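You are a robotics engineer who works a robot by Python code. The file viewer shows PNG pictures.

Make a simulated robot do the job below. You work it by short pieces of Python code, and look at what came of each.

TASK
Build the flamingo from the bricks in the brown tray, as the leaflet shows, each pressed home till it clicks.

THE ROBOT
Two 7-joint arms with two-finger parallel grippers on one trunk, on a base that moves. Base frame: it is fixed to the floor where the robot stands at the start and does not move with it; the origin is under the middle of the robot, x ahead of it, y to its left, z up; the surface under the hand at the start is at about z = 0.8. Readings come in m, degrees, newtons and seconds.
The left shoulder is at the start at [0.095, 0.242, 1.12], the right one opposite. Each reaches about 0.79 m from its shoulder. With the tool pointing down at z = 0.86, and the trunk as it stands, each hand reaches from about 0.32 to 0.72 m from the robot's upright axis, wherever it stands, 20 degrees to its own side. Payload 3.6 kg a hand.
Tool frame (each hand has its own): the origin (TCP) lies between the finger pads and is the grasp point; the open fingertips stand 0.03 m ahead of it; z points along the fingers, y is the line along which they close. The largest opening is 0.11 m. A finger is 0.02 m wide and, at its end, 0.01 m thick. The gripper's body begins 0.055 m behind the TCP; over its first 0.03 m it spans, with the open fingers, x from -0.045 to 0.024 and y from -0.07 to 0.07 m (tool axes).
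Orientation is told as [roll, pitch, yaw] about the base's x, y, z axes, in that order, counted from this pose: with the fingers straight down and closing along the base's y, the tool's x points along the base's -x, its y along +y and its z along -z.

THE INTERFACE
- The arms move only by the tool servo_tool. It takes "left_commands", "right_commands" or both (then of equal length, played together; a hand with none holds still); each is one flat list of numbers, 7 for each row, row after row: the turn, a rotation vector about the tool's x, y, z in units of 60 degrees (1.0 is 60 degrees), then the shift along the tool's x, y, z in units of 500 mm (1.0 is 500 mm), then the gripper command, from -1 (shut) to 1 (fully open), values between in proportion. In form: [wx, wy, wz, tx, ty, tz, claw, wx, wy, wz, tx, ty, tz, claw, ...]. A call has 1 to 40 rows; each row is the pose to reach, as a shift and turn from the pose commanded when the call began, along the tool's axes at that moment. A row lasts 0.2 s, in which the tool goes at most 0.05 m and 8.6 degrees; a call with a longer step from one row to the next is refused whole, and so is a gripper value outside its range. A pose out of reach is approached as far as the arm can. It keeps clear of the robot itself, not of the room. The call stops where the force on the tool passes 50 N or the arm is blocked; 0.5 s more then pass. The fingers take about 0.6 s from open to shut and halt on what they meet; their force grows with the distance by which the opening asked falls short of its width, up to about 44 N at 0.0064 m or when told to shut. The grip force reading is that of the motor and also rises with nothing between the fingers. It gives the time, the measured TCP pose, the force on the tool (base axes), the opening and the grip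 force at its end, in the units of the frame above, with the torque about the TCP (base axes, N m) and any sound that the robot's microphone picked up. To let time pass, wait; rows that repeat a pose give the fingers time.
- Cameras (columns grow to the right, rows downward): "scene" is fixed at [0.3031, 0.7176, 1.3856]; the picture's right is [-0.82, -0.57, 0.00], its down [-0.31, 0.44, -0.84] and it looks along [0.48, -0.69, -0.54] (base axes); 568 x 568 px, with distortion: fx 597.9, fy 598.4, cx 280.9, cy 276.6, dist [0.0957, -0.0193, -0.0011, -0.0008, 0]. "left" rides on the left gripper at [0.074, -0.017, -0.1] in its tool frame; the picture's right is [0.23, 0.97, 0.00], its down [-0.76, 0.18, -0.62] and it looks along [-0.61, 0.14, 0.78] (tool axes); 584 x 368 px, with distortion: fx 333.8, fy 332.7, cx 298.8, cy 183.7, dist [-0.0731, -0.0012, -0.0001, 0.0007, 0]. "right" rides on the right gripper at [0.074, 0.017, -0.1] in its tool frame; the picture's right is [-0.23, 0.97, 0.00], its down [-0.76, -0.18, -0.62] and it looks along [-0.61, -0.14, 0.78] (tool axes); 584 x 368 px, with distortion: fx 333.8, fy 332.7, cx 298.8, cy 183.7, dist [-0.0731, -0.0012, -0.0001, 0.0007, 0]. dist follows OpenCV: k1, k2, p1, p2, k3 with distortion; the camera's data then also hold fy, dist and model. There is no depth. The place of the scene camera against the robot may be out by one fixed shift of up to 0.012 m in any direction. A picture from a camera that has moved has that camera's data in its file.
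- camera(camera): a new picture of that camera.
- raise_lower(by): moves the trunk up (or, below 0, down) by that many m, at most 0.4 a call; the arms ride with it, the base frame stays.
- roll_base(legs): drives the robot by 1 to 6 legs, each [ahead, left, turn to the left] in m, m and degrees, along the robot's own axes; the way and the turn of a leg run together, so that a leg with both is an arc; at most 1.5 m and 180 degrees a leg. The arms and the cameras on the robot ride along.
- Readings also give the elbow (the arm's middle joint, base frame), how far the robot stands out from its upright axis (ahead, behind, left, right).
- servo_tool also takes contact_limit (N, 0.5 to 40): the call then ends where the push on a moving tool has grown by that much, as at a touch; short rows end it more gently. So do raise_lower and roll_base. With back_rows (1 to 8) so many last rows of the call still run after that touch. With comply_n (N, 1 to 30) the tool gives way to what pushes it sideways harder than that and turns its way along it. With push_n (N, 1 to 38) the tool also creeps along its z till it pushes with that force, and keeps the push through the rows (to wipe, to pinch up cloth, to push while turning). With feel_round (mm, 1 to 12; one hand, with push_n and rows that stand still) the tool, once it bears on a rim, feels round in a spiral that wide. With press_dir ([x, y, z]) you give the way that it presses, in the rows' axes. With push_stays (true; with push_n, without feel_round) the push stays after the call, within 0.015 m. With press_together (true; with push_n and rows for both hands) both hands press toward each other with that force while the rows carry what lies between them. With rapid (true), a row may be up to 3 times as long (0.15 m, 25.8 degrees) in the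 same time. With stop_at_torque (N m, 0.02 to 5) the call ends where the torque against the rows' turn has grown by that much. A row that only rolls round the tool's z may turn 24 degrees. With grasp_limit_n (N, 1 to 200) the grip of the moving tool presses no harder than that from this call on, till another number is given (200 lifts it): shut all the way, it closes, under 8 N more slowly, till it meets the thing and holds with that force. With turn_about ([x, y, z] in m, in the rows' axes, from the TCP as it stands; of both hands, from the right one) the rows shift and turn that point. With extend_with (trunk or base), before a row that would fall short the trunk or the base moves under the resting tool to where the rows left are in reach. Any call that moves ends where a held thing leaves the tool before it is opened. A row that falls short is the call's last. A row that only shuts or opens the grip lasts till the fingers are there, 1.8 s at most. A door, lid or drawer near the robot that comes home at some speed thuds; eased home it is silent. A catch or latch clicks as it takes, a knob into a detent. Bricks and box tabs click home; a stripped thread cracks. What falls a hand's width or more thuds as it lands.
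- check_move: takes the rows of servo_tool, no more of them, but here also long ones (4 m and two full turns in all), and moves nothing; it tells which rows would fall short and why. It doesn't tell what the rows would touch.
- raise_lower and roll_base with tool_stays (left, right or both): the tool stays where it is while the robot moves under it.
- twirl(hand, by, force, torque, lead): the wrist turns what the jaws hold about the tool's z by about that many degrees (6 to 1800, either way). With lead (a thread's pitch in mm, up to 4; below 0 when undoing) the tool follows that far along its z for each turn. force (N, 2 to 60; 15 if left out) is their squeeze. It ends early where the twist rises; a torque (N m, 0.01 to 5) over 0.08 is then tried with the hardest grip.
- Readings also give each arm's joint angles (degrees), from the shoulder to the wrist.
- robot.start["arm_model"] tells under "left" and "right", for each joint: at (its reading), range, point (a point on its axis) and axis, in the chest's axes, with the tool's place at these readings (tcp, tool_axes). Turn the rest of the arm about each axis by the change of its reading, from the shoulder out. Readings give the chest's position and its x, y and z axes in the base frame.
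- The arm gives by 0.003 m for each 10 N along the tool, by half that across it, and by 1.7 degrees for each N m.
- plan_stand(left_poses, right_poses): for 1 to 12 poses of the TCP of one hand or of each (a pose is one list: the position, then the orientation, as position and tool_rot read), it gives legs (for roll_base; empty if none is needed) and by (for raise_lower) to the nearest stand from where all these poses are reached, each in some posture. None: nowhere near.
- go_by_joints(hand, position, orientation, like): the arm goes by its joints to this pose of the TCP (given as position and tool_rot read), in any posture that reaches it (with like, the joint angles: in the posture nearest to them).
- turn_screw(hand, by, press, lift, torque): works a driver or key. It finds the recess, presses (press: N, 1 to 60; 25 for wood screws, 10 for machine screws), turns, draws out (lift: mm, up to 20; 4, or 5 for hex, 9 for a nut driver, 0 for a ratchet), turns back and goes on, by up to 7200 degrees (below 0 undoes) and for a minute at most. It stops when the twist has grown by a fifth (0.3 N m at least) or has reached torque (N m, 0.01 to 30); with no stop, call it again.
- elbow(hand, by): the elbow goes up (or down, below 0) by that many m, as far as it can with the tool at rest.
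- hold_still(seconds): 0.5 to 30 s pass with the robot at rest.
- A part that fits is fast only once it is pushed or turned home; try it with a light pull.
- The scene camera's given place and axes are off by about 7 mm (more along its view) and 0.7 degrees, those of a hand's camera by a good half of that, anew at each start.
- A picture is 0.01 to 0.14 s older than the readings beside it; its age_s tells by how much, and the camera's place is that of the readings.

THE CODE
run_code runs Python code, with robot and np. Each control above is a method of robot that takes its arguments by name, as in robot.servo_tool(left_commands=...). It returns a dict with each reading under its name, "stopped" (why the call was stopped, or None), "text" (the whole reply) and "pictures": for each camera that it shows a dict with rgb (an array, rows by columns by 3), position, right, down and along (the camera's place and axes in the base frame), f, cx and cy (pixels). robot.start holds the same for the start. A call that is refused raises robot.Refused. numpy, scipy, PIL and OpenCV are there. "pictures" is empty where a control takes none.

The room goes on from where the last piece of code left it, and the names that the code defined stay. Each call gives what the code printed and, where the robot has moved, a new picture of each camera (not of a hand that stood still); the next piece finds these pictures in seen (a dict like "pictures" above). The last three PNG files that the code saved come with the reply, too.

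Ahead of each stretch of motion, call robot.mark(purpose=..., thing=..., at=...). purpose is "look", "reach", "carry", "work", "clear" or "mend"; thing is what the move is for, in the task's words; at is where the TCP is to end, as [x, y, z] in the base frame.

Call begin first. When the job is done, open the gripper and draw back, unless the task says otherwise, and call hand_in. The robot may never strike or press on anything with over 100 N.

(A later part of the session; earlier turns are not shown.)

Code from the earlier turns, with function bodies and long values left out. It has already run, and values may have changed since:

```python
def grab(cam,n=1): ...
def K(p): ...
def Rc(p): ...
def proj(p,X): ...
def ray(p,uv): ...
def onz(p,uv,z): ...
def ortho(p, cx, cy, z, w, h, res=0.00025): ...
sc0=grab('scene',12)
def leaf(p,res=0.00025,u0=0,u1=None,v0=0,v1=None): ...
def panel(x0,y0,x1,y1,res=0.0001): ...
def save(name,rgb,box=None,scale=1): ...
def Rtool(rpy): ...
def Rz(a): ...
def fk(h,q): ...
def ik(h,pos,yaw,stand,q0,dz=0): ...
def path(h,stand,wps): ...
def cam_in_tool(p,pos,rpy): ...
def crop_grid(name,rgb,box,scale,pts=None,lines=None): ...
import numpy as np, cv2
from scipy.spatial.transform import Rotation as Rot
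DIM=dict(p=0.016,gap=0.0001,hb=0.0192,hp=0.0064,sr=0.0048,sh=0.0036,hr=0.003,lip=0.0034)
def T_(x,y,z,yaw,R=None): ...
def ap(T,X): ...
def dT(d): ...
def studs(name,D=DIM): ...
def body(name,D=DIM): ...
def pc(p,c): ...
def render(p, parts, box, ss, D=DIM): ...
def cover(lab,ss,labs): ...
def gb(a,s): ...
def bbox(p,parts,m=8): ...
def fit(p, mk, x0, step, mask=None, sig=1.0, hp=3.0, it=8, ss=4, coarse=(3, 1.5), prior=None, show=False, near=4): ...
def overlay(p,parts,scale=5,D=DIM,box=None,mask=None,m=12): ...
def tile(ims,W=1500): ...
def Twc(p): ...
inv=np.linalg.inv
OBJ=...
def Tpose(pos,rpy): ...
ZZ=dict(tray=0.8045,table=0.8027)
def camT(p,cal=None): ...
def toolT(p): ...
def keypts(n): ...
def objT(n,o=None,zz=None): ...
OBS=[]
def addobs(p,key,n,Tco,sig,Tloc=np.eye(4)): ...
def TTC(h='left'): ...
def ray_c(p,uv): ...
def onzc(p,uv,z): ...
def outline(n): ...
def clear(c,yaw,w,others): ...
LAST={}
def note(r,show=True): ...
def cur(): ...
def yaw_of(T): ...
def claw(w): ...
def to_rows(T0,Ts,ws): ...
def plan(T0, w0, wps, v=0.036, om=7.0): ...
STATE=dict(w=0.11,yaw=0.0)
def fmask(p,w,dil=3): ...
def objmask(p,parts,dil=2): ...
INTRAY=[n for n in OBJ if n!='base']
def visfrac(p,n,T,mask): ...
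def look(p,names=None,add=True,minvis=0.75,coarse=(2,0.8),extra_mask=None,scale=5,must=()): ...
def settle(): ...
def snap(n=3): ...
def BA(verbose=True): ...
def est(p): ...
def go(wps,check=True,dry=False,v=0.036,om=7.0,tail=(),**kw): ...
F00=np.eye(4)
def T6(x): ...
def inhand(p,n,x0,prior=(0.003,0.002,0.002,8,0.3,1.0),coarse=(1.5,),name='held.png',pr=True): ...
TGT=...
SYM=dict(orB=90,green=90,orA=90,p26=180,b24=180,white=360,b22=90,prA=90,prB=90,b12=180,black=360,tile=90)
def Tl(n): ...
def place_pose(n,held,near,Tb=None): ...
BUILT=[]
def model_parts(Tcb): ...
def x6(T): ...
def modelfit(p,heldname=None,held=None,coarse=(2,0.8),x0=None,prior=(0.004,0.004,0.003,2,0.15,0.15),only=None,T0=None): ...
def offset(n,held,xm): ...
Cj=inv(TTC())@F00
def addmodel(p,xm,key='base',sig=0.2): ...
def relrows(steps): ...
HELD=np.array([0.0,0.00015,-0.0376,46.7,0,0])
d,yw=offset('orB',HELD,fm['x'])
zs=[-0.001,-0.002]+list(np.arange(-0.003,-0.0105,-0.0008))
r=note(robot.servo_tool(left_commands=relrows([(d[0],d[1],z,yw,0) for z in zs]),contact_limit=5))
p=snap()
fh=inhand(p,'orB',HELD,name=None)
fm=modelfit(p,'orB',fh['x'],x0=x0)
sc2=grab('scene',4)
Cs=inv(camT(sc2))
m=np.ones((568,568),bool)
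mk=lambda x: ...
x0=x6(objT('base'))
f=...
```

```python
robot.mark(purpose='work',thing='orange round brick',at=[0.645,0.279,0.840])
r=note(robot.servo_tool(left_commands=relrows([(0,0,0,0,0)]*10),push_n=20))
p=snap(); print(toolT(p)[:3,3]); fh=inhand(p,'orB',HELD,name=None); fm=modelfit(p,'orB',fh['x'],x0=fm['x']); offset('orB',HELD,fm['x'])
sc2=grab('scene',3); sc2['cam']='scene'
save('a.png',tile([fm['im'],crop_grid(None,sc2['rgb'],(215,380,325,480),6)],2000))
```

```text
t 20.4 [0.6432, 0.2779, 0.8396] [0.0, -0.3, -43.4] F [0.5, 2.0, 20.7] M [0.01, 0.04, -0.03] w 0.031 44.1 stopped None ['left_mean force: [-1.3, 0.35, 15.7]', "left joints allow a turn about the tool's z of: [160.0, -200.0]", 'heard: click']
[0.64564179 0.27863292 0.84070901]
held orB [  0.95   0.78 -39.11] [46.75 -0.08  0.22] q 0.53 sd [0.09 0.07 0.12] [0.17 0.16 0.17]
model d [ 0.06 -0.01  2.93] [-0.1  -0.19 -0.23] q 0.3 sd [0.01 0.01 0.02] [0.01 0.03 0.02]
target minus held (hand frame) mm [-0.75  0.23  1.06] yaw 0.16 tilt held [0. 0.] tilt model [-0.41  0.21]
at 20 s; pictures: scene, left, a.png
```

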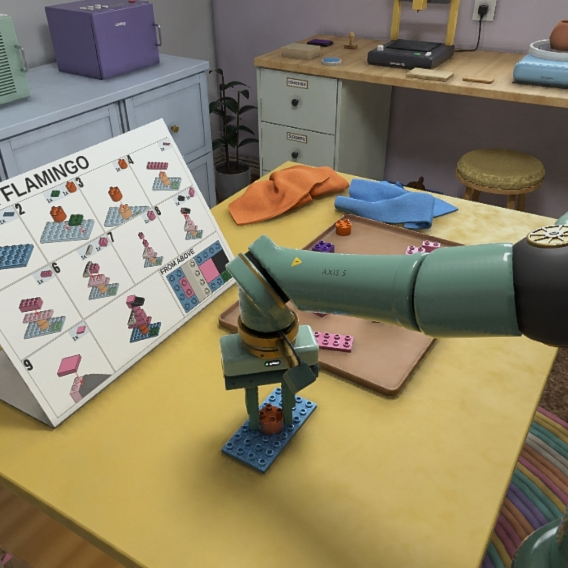

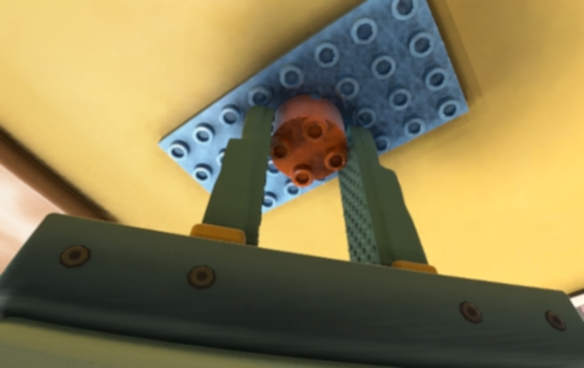

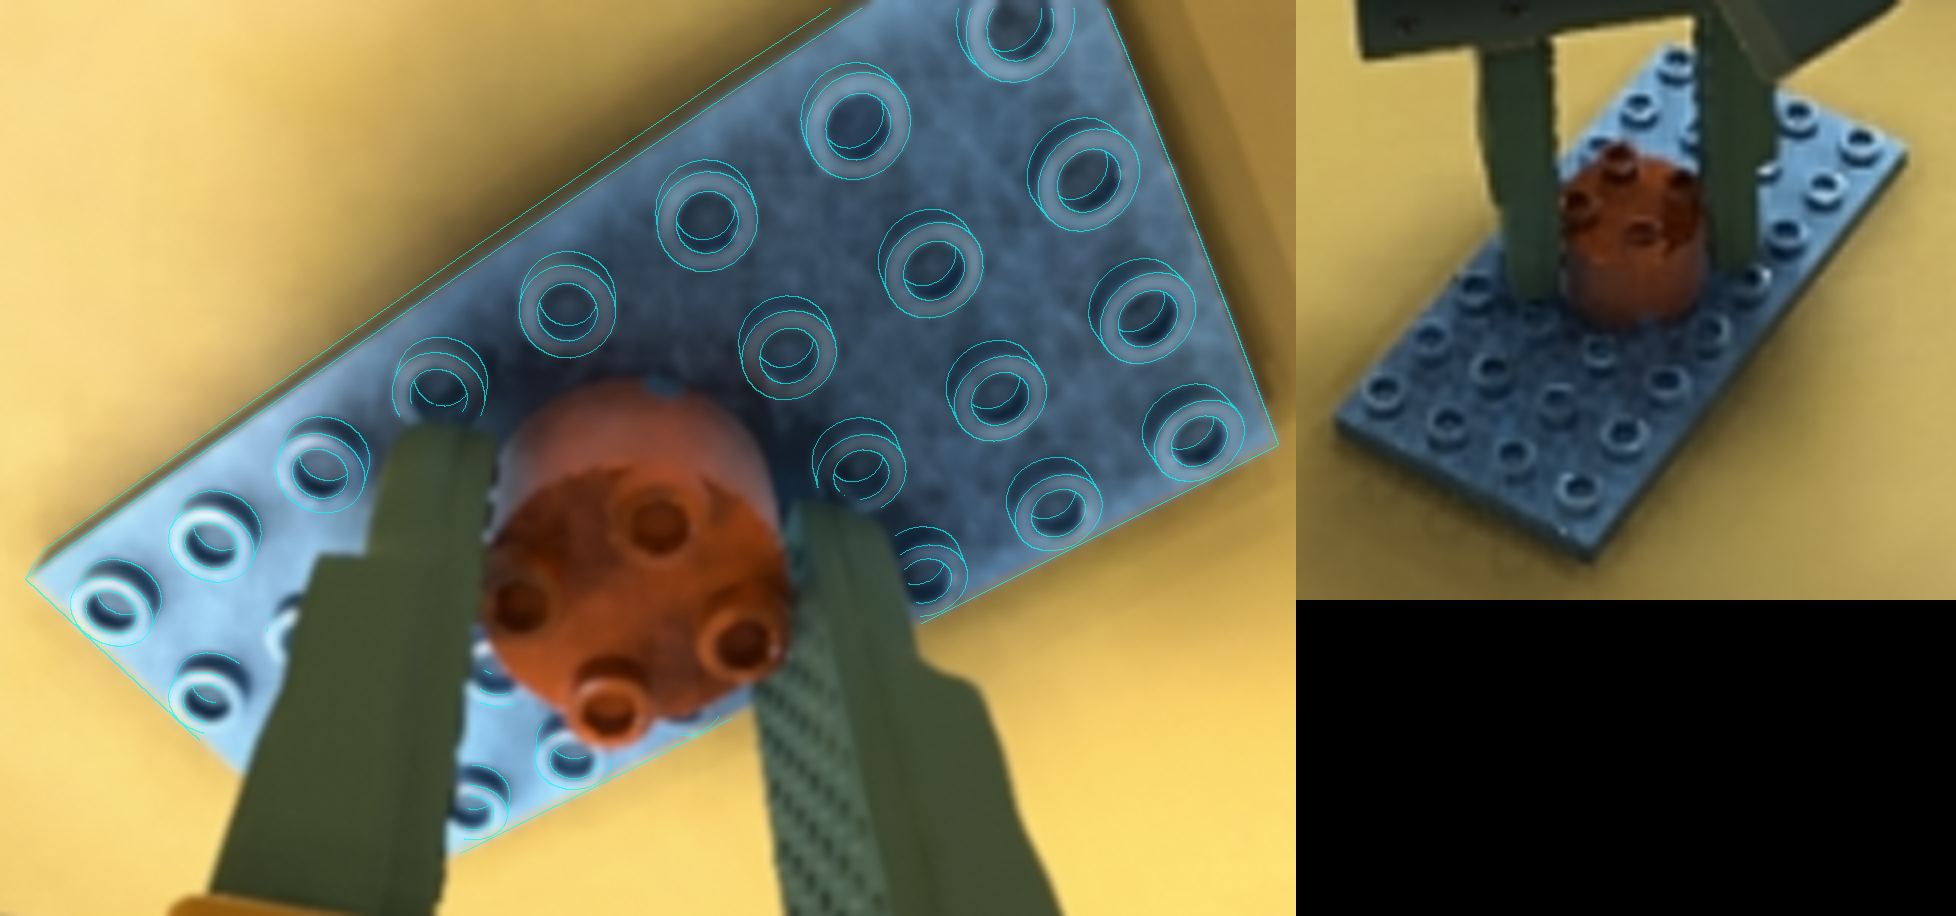

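```python
def scenefit(x0=None,it=6):
    s=grab('scene',3); s['cam']='scene'; s.pop('ims'); Cs=inv(camT(s))
    # mask the hand
    Th=Cs@STATE['Tnow']; m=np.zeros((568,568),np.uint8); w=LAST['left_grip_width']
    def hull(xs,ys,zs): cv2.fillConvexPoly(m,cv2.convexHull(np.round(pc(s,ap(Th,[[x,y,z] for x in xs for y in ys for z in zs]))).astype(np.int32)),1)
    for sg in(-1,1): hull([-0.012,0.012],[sg*w/2,sg*(w/2+0.015)],[0.031,-0.06])
    hull([-0.05,0.03],[-0.075,0.075],[-0.05,-0.25]); hull([0.03,0.10],[-0.045,0.02],[-0.075,-0.14])
    m=cv2.dilate(m,np.ones((7,7),np.uint8))==0
    x0=x6(objT('base')) if x0 is None else x0
    mk=lambda x:(model_parts(Cs@T6(x)),DIM)
    f=fit(s,mk,x0,[3e-4,3e-4,3e-4,0.3,0.4,0.4],mask=m,sig=0.6,coarse=(1.5,0.7),ss=4,it=it,prior=[0.005,0.005,0.005,3,0.5,0.5])
    print('scene: model moved',np.round((f['x'][:3]-x0[:3])*1e3,2),np.round(f['x'][3:]-x0[3:],2),round(f['q'],2))
    f['im']=overlay(s,mk(f['x'])[0],5,mask=m); f['raw']=crop_grid(None,s['rgb'],tuple(bbox(s,mk(f['x'])[0],12)),5); return f
BUILT.append('orB'); STATE['Tnow']=est(p)
xm_seated=fm['x'].copy()
fs0=scenefit()
robot.mark(purpose='work',thing='orange round brick',at=[0.645,0.279,0.843])
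r=note(robot.servo_tool(left_commands=relrows([(0,0,0.0015,0,0),(0,0,0.003,0,0)])))
p2=snap(); fm2=modelfit(p2,'orB',HELD,x0=xm_seated,coarse=(1,)); fs1=scenefit(fs0['x'])
save('a.png',tile([fs0['raw'],fs1['raw']]))
```

```text
scene: model moved [-0.24  1.84  2.39] [0.31 0.34 0.12] 0.37
t 21.1 [0.6432, 0.2779, 0.8396] [0.0, -0.3, -43.4] F [0.0, 0.1, 13.3] M [-0.02, 0.03, 0.02] w 0.031 43.7 stopped None ["left joints allow a turn about the tool's z of: [160.0, -200.0]"]
model d [-0.03 -0.03  0.04] [-0.01 -0.06  0.01] q 0.3 sd [0.01 0.01 0.02] [0.01 0.02 0.02]
scene: model moved [-1.83  2.68  3.37] [0.32 0.04 0.49] 0.37
at 21 s; pictures: scene, a.png
```

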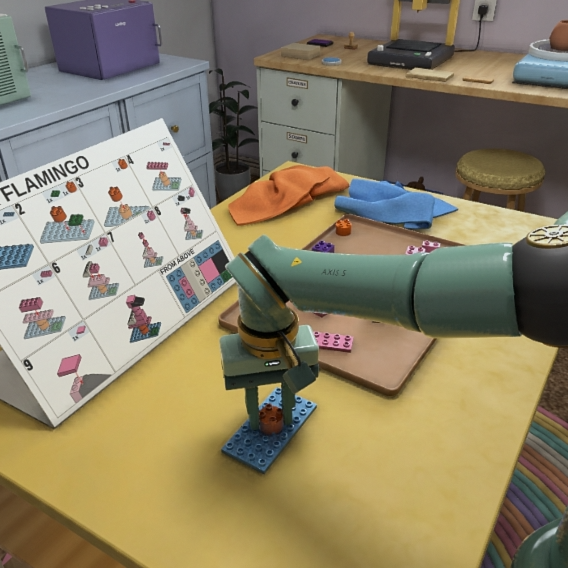

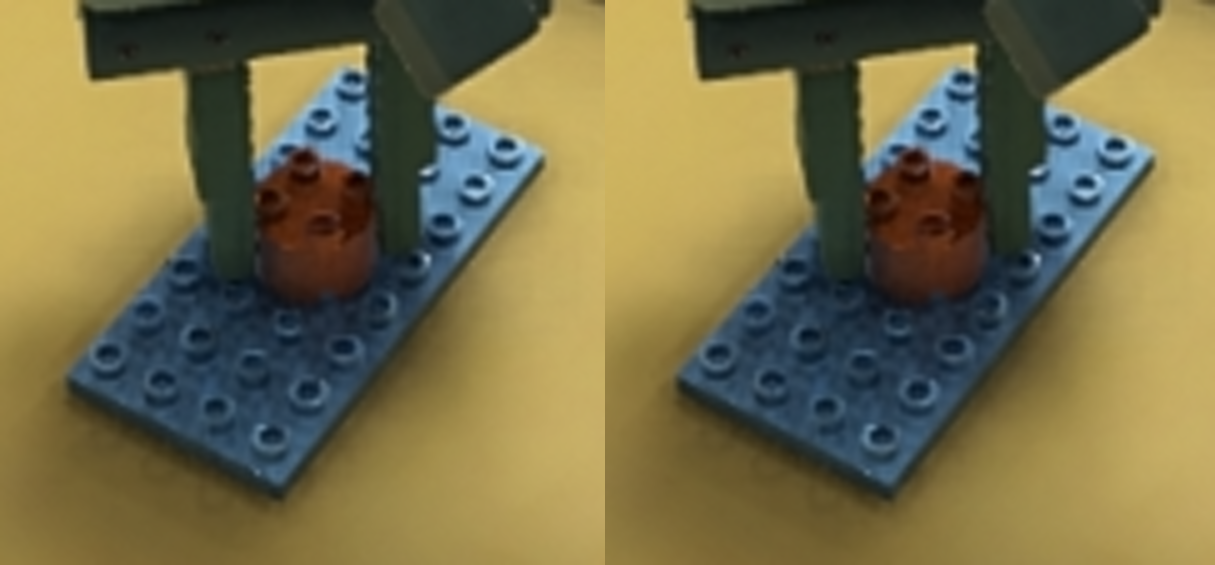

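```python
def sgrab():
    s=grab('scene',3); s['cam']='scene'; s.pop('ims'); return s
def plate_shift(a,b):
    # shift of the plate's near end in the scene picture, as mm upward
    uv=pc(a,ap(inv(camT(a))@objT('base'),[[x,y,z] for x in(-0.066,-0.035) for y in(-0.034,0.034) for z in (0,0.011)]))
    x0,y0=np.floor(uv.min(0)).astype(int)-2; x1,y1=np.ceil(uv.max(0)).astype(int)+2
    g=lambda s:(lambda I:(I-gb(I,4)))(np.ascontiguousarray(s['rgb'][y0:y1,x0:x1].mean(-1)).astype(np.float32))
    A,B=g(a),g(b); Wm=np.eye(2,3,dtype=np.float32)
    (sx,sy),_=cv2.phaseCorrelate(A,B); Wm[:,2]=sx,sy
    try: cc,Wm=cv2.findTransformECC(A,B,Wm,cv2.MOTION_TRANSLATION,(3,50,1e-5),None,3)
    except cv2.error: cc=0
    print('plate shift px',Wm[:,2].round(2),'up mm',round(float(-Wm[1,2]/0.56),2),'cc',round(cc,2)); return -Wm[1,2]/0.56
sa=sgrab()
r=note(robot.servo_tool(left_commands=relrows([(0,0,0.004,0,0),(0,0,0.007,0,0)])))
p2=snap(); fm2=modelfit(p2,'orB',HELD,x0=xm_seated,coarse=(1,)); sb=sgrab(); plate_shift(sa,sb); print(toolT(p2)[:3,3])
```

```text
t 22.0 [0.6444, 0.2784, 0.8438] [-0.2, 0.0, -43.5] F [-0.2, 0.6, 0.3] M [0.03, -0.01, 0.02] w 0.031 43.9 stopped None ["left joints allow a turn about the tool's z of: [170.0, -200.0]"]
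model d [-0.05 -0.04  0.05] [ 0.01 -0.08  0.08] q 0.32 sd [0.01 0.01 0.02] [0.01 0.02 0.02]
plate shift px [-1.   -0.31] up mm 0.56 cc 0.86
[0.64664562 0.278682   0.84258092]
at 22 s; pictures: scene
```

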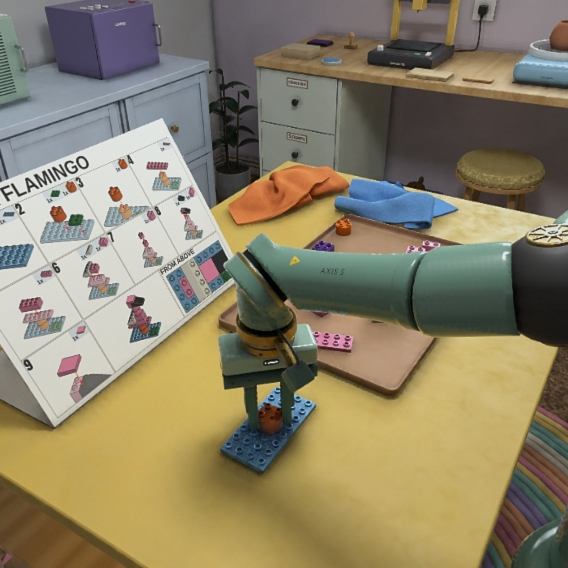

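```python
NB_=[0]
def rebase(Tb):
    k='base%d'%NB_[0]; NB_[0]+=1; OBJ[k]=OBJ['base']
    for o in OBS:
        if o['key']=='base': o['key']=k
    OBJ['base']=[Tb[0,3],Tb[1,3],np.degrees(np.arctan2(Tb[1,0],Tb[0,0]))]
def letgo(thing,down,wopen,up=0.03):
    T=STATE['T']; c=T[:3,3]
    robot.mark(purpose='clear',thing=thing,at=[float(c[0]),float(c[1]),float(c[2]-down+up)])
    st=([(0,0,-down,0,0)]*2 if down>0 else [])+[(0,0,-down,0,wopen),(0,0,-down+0.006,0,wopen),(0,0,-down+0.018,0,wopen),(0,0,-down+up,0,wopen)]
    r=note(robot.servo_tool(left_commands=relrows(st)))
    STATE['T']=T@dT(np.array([0,0,down-up,0,0,0])); STATE['w']=wopen; return r
STATE['T']=toolT(p2); STATE['T'][2,3]=0.8425
rebase(STATE['T']@F00@T6(fm2['x']))
r=letgo('orange round brick',0.0025,0.044)
o=OBJ['green']; yg=o[2]-90; c=STATE['T'][:3,3]
robot.mark(purpose='reach',thing='green plate',at=[o[0],o[1],0.835])
r=go([(c[0]+0.03,c[1]-0.04,0.885,-47,0.044),(o[0]-0.008,o[1]+0.01,0.878,yg,0.044),(o[0],o[1],0.855,yg,0.044)])
p=snap(); look(p,must=['green']); BA(); print(est(p)[:3,3],OBJ['green'])
```

```text
t 23.8 [0.6444, 0.2775, 0.8699] [-0.2, 0.0, -43.3] F [0.6, 0.0, -0.2] M [0.01, 0.02, 0.01] w 0.0439 0.0 stopped None ["left joints allow a turn about the tool's z of: [170.0, -230.0]"]
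t 26.0 [0.7743, 0.1072, 0.8536] [-0.2, 0.4, -58.9] F [0.2, -0.3, -1.0] M [-0.03, 0.02, 0.02] w 0.0439 0.0 stopped None ["left joints allow a turn about the tool's z of: [160.0, -170.0]"]
green d mm [-1.44 -1.59  0.7 ] dyaw -0.47 q 0.34 vis 1.0
left cam [-2.75 -1.42  6.13] [-0.09 -0.12 -0.22] sd [0.32 0.33 0.36] [0.11 0.1  0.09] z [0.8008 0.7967]
rms []
pose corr [0.57 1.28 0.39] [-0.01  0.01 -0.01]
[0.77584945 0.10707849 0.85276888] [np.float64(0.7755840561985775), np.float64(0.10684085766912974), np.float64(30.677465744855716)]
at 26 s; pictures: scene, left, fit.png
```

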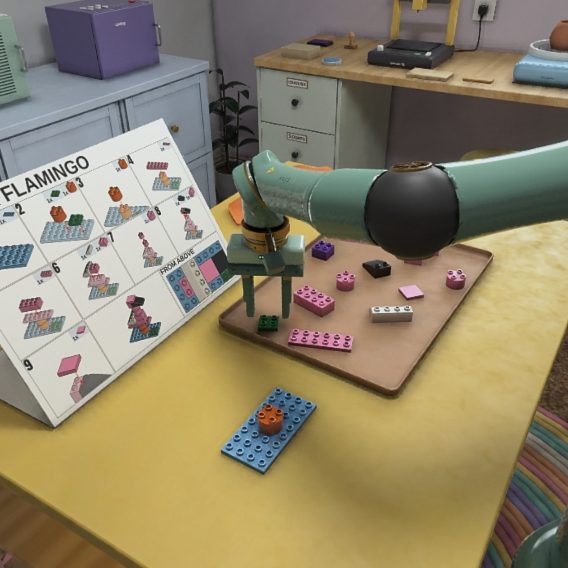

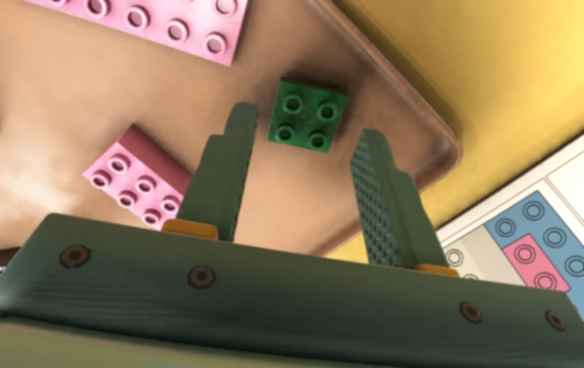

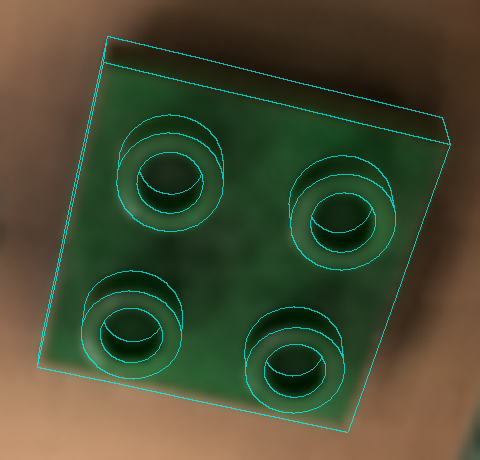

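```python
look(p,['p26','b24'],must=['p26','b24']); BA(); print(est(p)[:3,3],OBJ['green'],yaw_of(est(p)))
s=sgrab(); Cs=inv(camT(s)); Te=est(p); w=0.0439
ls=[]
for sg in(-1,1):
    ls.append(pc(s,ap(Cs@Te,[[0.0097,sg*w/2,-0.0],[0.0097,sg*w/2,0.03],[0.0097,sg*(w/2+0.008),0.03],[-0.0097,sg*(w/2+0.008),0.03],[-0.0097,sg*w/2,0.03],[0.0097,sg*w/2,0.03]])))
ls.append(pc(s,ap(Cs@objT('green'),[[-.016,-.016,.0064],[.016,-.016,.0064],[.016,.016,.0064],[-.016,.016,.0064],[-.016,-.016,.0064]])))
crop_grid('a.png',s['rgb'],(235,285,300,340),16,lines=ls);
```

```text
p26 d mm [-0.4  -1.33 -0.08] dyaw -0.17 q 0.1 vis 0.37
b24 d mm [-0.55 -1.29 -0.24] dyaw 0.06 q 0.06 vis 0.51
left cam [-2.74 -1.46  6.12] [-0.1  -0.13 -0.23] sd [0.31 0.3  0.36] [0.1  0.1  0.08] z [0.8008 0.7967]
rms []
pose corr [ 0.81  1.08 -0.03] [ 0.01 -0.01 -0.03]
[0.77555808 0.1071853  0.85319142] [np.float64(0.7754613182937604), np.float64(0.10676637422159267), np.float64(30.70867820486771)] -58.83316763117065
at 26 s; pictures: fit.png, a.png
```

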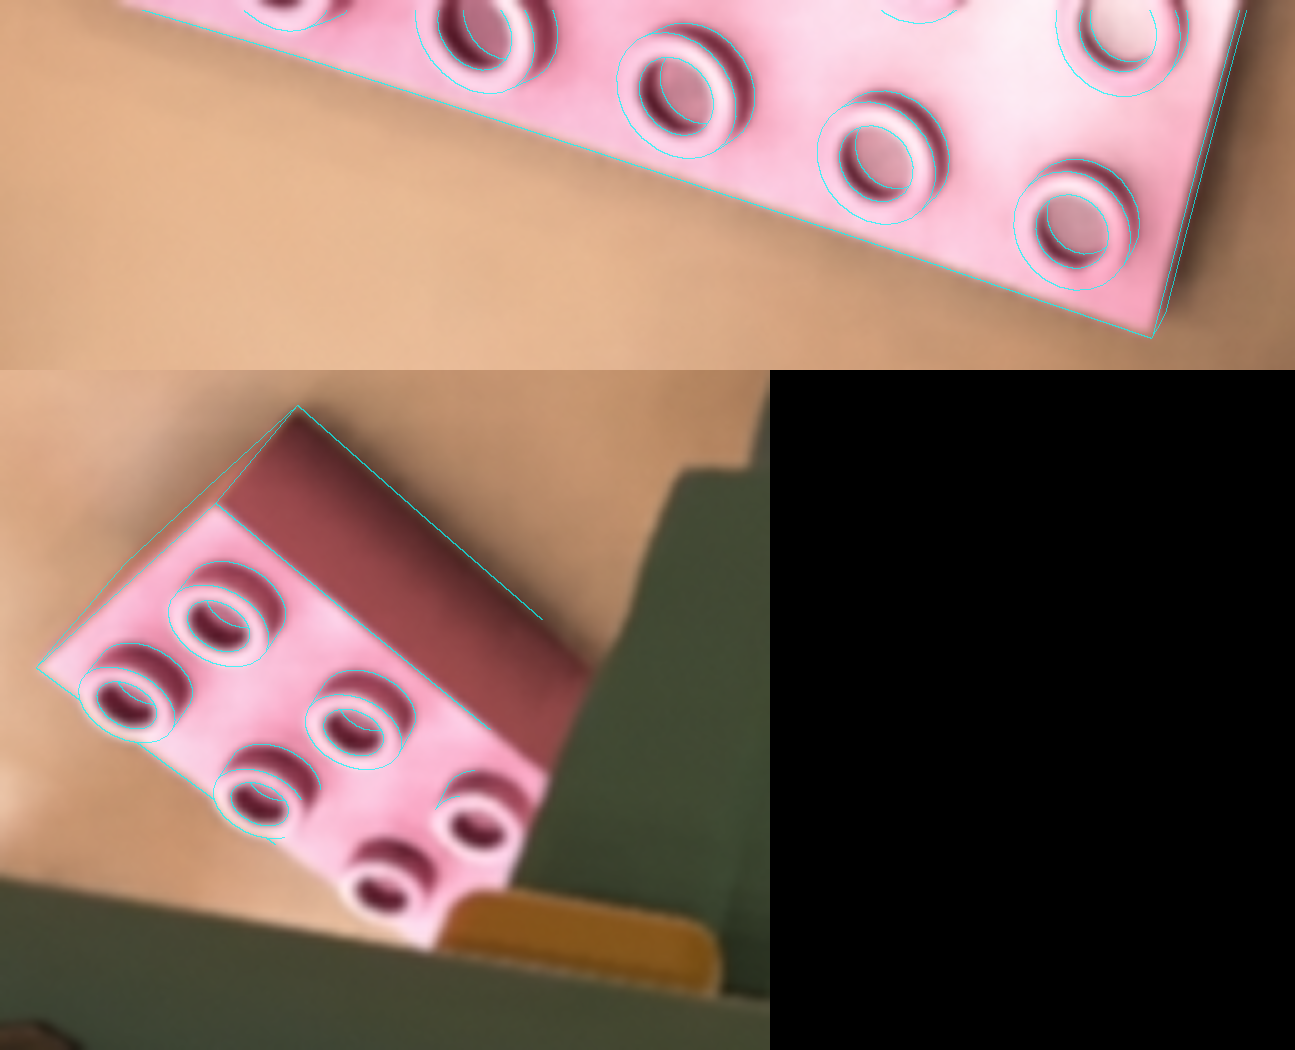

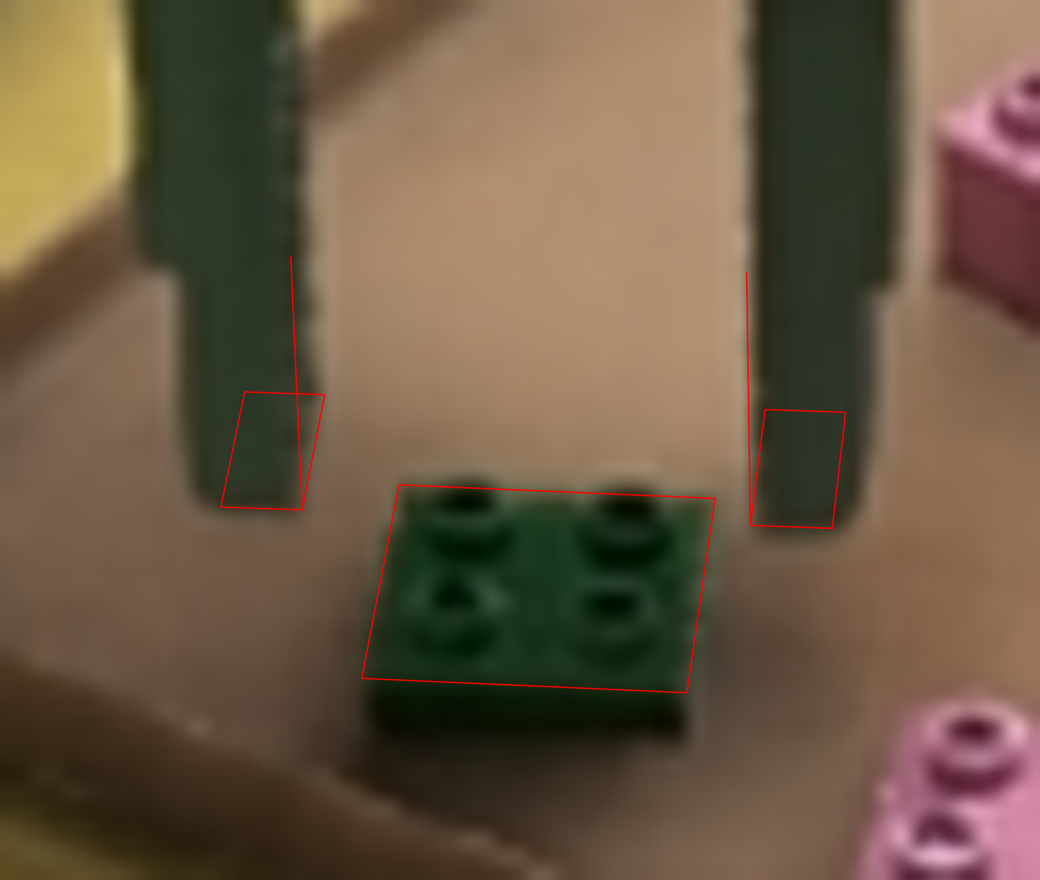

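```python
STATE['T']=est(p); o=OBJ['green']; zg=ZZ['tray']+0.03+0.004
r=go([(o[0],o[1],zg,o[2]-90,0.044)],v=0.012)
p=snap(); look(p,['green','p26','b24'],must=['green','p26','b24']); BA(); Te=est(p); print(Te[:3,3],Te[2,3]-0.03-ZZ['tray'],yaw_of(Te),x6(inv(Te@F00)@objT('green')))
```

```text
t 27.1 [0.7749, 0.1058, 0.8345] [0.2, -0.1, -59.5] F [0.7, -0.1, 0.1] M [0.0, 0.0, 0.02] w 0.0439 0.0 stopped None ["left joints allow a turn about the tool's z of: [160.0, -180.0]"]
green d mm [-0.94 -0.46  0.92] dyaw -0.33 q 0.39 vis 1.0
p26 d mm [-1.07 -0.31  1.02] dyaw -0.05 q 0.1 vis 0.45
b24 d mm [-1.13  0.19  1.36] dyaw 0.14 q 0.09 vis 0.39
left cam [-2.77 -1.45  6.12] [-0.1  -0.11 -0.23] sd [0.3  0.27 0.36] [0.09 0.09 0.08] z [0.8009 0.7968]
rms []
pose corr [-0.16  0.84  0.86] [ 0.   -0.01 -0.03]
[0.77601015 0.10643392 0.83435843] 0.003410740718419847 -59.44888697850896 [-0.00059324 -0.00068725 -0.0334072  89.99977803  0.05173677  0.28702426]
at 27 s; pictures: scene, left, fit.png
```

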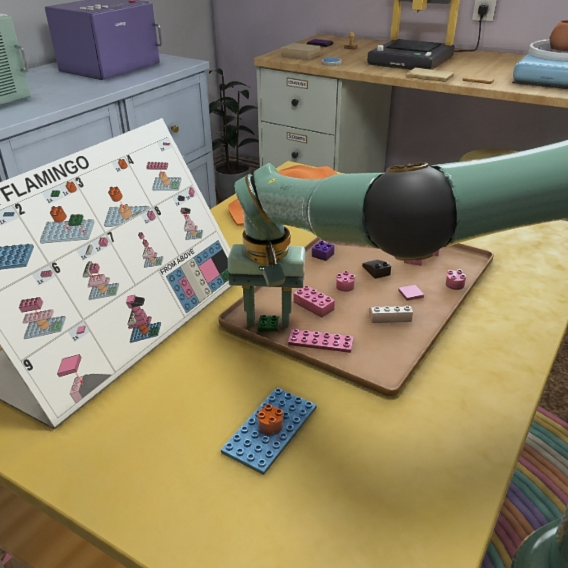

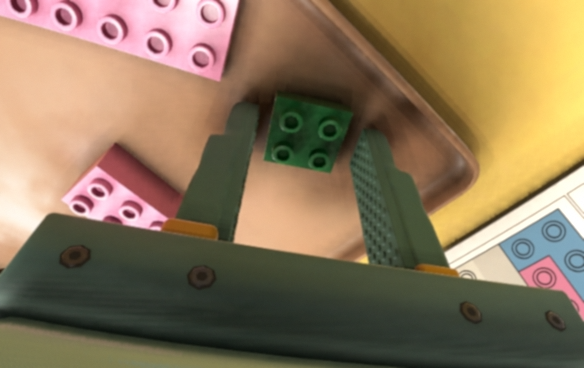

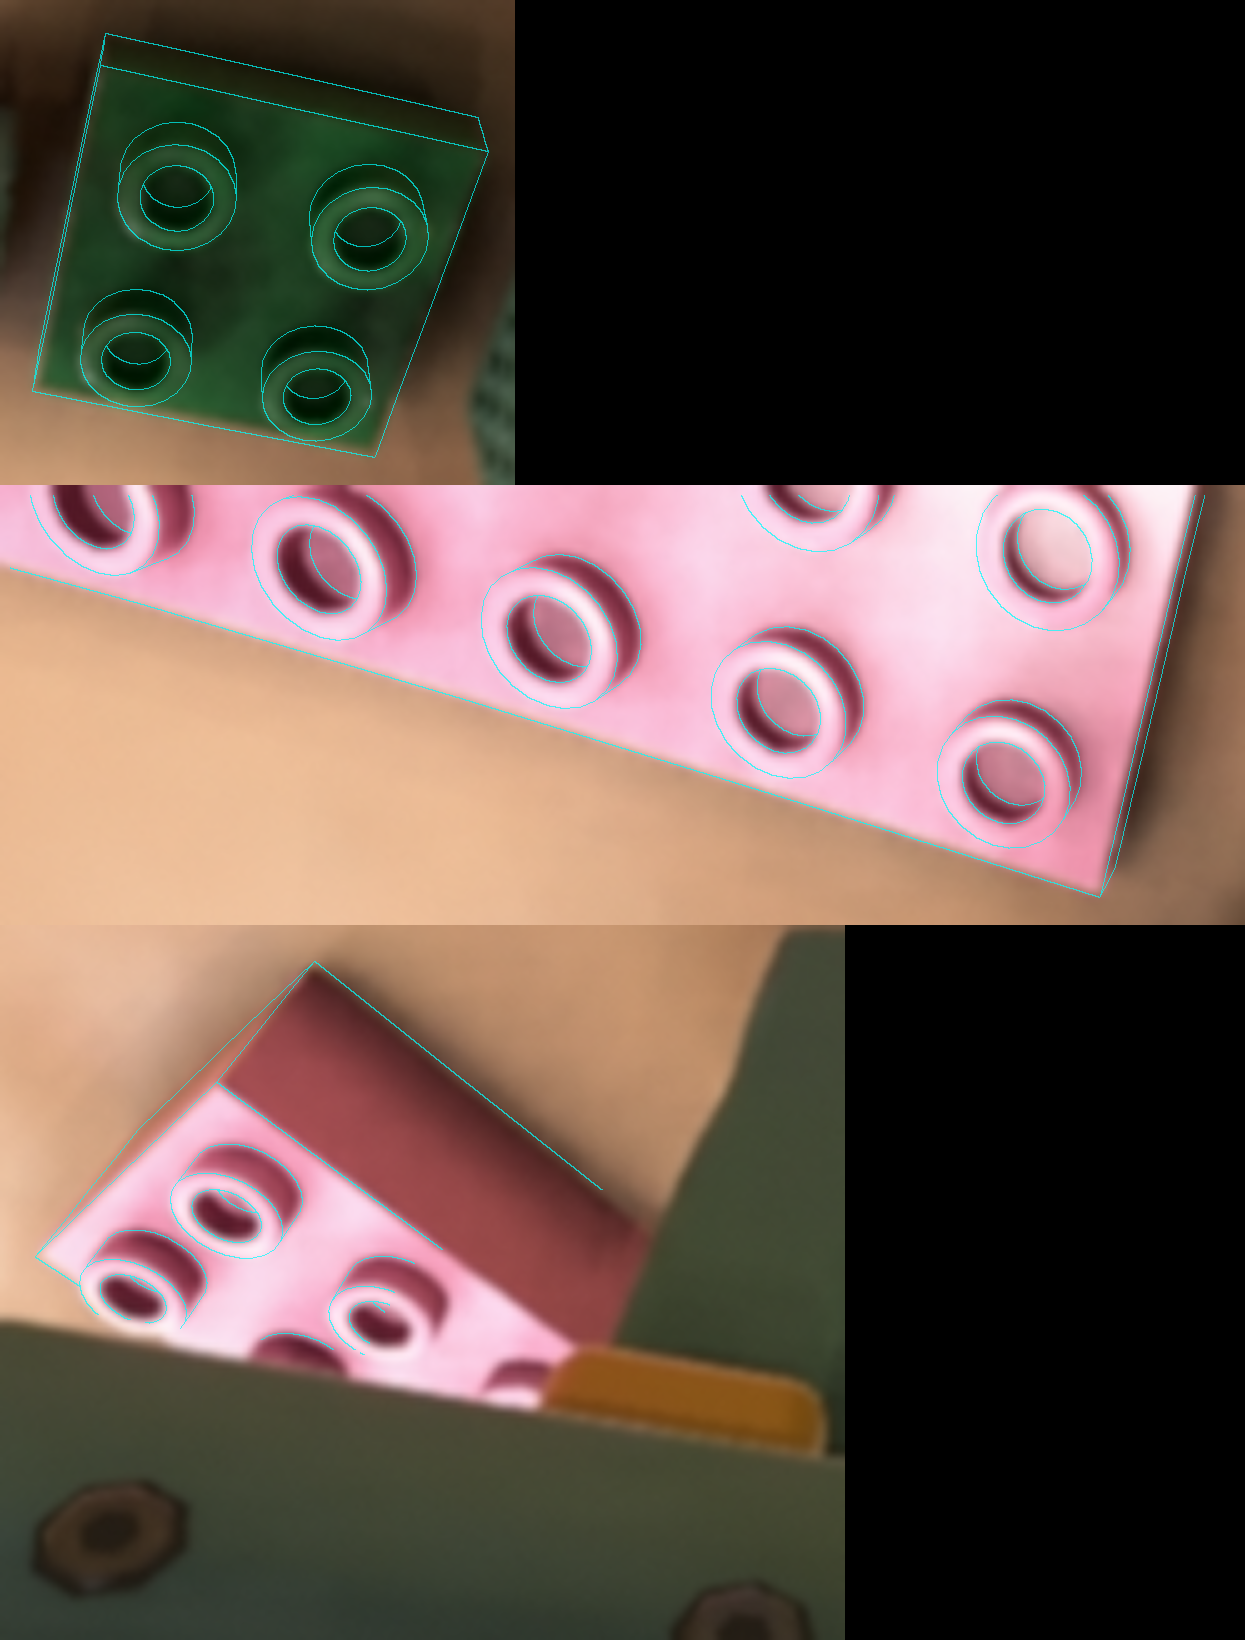

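```python
r=note(robot.servo_tool(left_commands=relrows([(-0.0004,-0.0005,0.0007,0,0.042),(-0.0004,-0.0005,0.0007,0,0)]))); STATE['w']=0
p=snap(); INTRAY.remove('green'); look(p,['p26','b24'],must=['p26','b24']); BA(); Te=est(p); hz=ZZ['tray']-Te[2,3]; print(hz)
def inhand(p,n,x0,prior=(0.003,0.002,0.002,8,0.3,1.0),coarse=(1.5,),name='held.png',pr=True,fixz=False):
    Cj=inv(TTC())@F00; x0=np.array(x0,float)
    m=fmask(p,p['w']+0.001,2)
    if fixz:
        full=lambda x:np.r_[x[0],x[1],x0[2],x[2],x0[4],x0[5]]; mk=lambda x:([(n,Cj@T6(full(x)))],DIM)
        f=fit(p,mk,x0[[0,1,3]],[1.2e-4,1.2e-4,0.3],mask=m,sig=1.05,coarse=coarse,prior=[0.003,0.002,8],near=3); parts=mk(f['x'])[0]; f['x']=full(f['x'])
    else:
        mk=lambda x:([(n,Cj@T6(x))],DIM)
        f=fit(p,mk,x0,[1.2e-4,1.2e-4,1.5e-4,0.3,0.4,0.4],mask=m,sig=1.05,coarse=coarse,prior=prior,near=3); parts=mk(f['x'])[0]
    if pr: print('held',n,'(z fixed)' if fixz else '',np.round(f['x'][:3]*1e3,2),np.round(f['x'][3:],2),'q',round(f['q'],2))
    f['im']=overlay(p,parts,6,mask=m)
    if name: save(name,f['im'])
    return f
inhand(p,'green',[0,0,hz,90,0,0]); HELD=inhand(p,'green',[0,0,hz,90,0,0],fixz=True)['x']
```

```text
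t 27.9 [0.7745, 0.1072, 0.8352] [0.2, 0.0, -59.5] F [-0.6, -0.3, 0.4] M [0.01, 0.0, -0.04] w 0.0307 44.2 stopped None ["left joints allow a turn about the tool's z of: [160.0, -180.0]"]
p26 d mm [ 0.51 -0.    0.12] dyaw 0.01 q 0.1 vis 0.45
b24 d mm [0.46 0.15 0.33] dyaw 0.0 q 0.07 vis 0.45
left cam [-2.77 -1.42  6.12] [-0.09 -0.12 -0.23] sd [0.29 0.26 0.36] [0.08 0.09 0.08] z [0.801  0.7968]
rms []
pose corr [ 0.21 -0.35  0.15] [ 0.01  0.02 -0.  ]
-0.03447132397058361
held green  [ -0.17  -0.05 -33.3 ] [89.6   0.76  1.2 ] q 0.41
held green (z fixed) [  0.65   0.38 -34.47] [89.68  0.    0.  ] q 0.42
at 28 s; pictures: scene, left, fit.png, held.png
```

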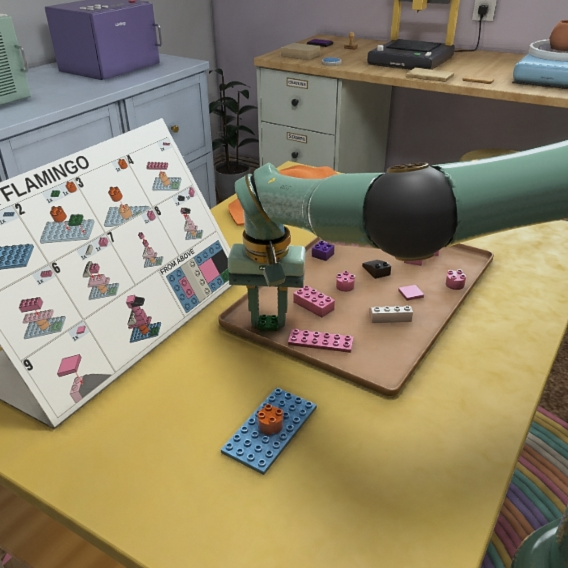

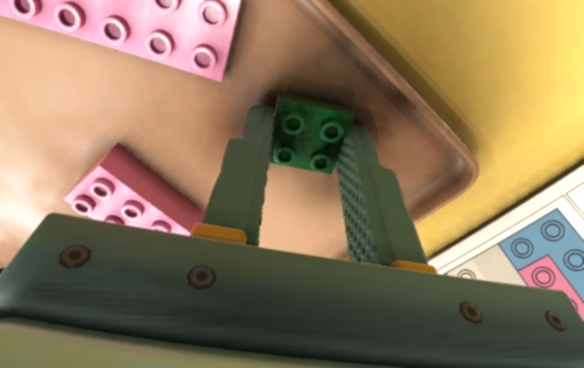

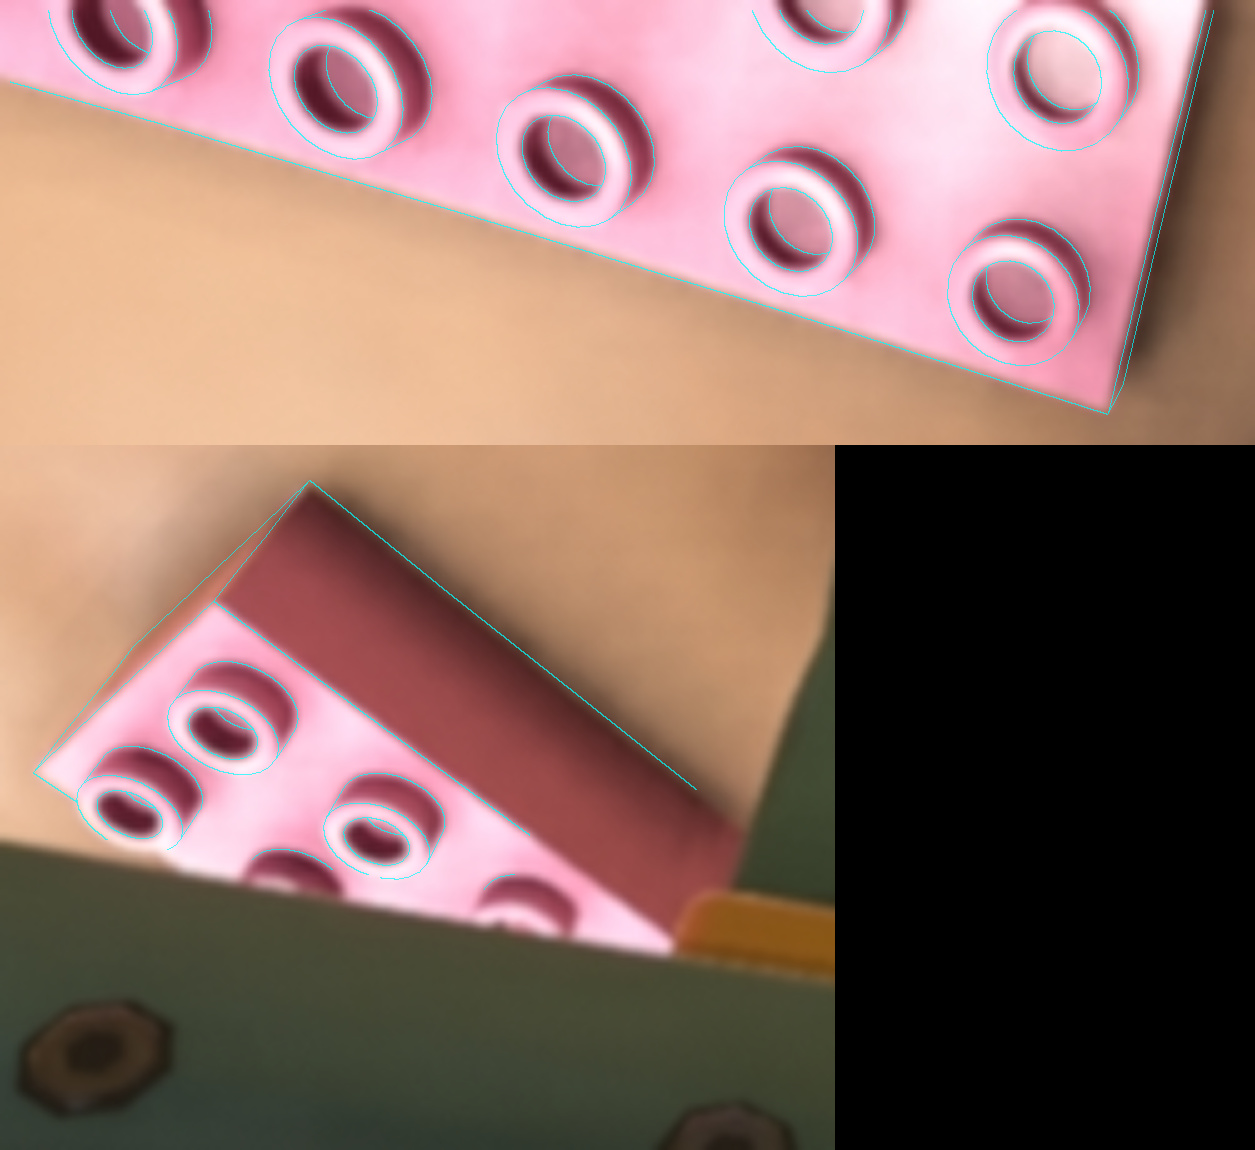

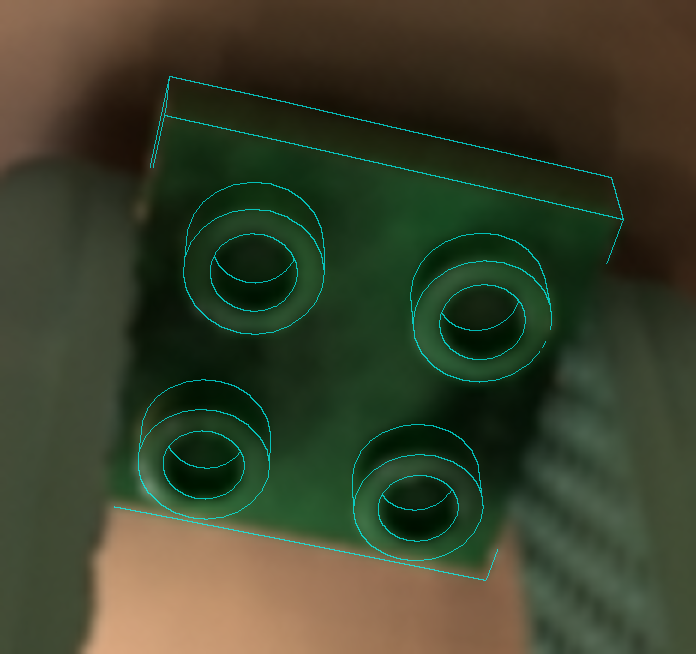

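```python
HELD=np.array([0.0004,0.0003,-0.0341,89.7,0,0]); STATE['T']=est(p)
q=place_pose('green',HELD,-80); print(q)
robot.mark(purpose='carry',thing='green plate',at=[float(v) for v in q[:3]])
c=STATE['T'][:3,3]
r=go([(c[0]-0.001,c[1]+0.001,0.86,-60,0),(c[0]-0.04,c[1]+0.035,0.882,-68,0),(q[0]+0.008,q[1]-0.008,0.87,q[3],0),(q[0],q[1],q[2]+0.012,q[3],0)],v=0.03)
p=snap(); fh=inhand(p,'green',HELD,name=None); fh=inhand(p,'green',HELD,name=None,fixz=True); fm=modelfit(p,'green',fh['x']); offset('green',fh['x'],fm['x'])
save('a.png',tile([fm['im'],fh['im']],2000))
```

```text
[  0.63278172   0.23079593   0.83731302 -86.26506069]
t 30.7 [0.6314, 0.2299, 0.8508] [0.1, -0.1, -86.1] F [-0.4, -0.1, 0.9] M [-0.02, 0.03, 0.01] w 0.0307 43.7 stopped None ["left joints allow a turn about the tool's z of: [130.0, -230.0]"]
held green  [  1.34   0.63 -35.85] [89.99  0.66  0.17] q 0.43
held green (z fixed) [  0.51   0.4  -34.1 ] [89.73  0.    0.  ] q 0.51
model d [ 1.08 -2.18 -1.25] [-0.12  0.02 -0.02] q 0.25 sd [0.01 0.01 0.03] [0.02 0.03 0.03]
target minus held (hand frame) mm [  0.22  -1.78 -12.79] yaw -0.3 tilt held [0. 0.] tilt model [-0.2   0.22]
at 31 s; pictures: scene, left, a.png
```

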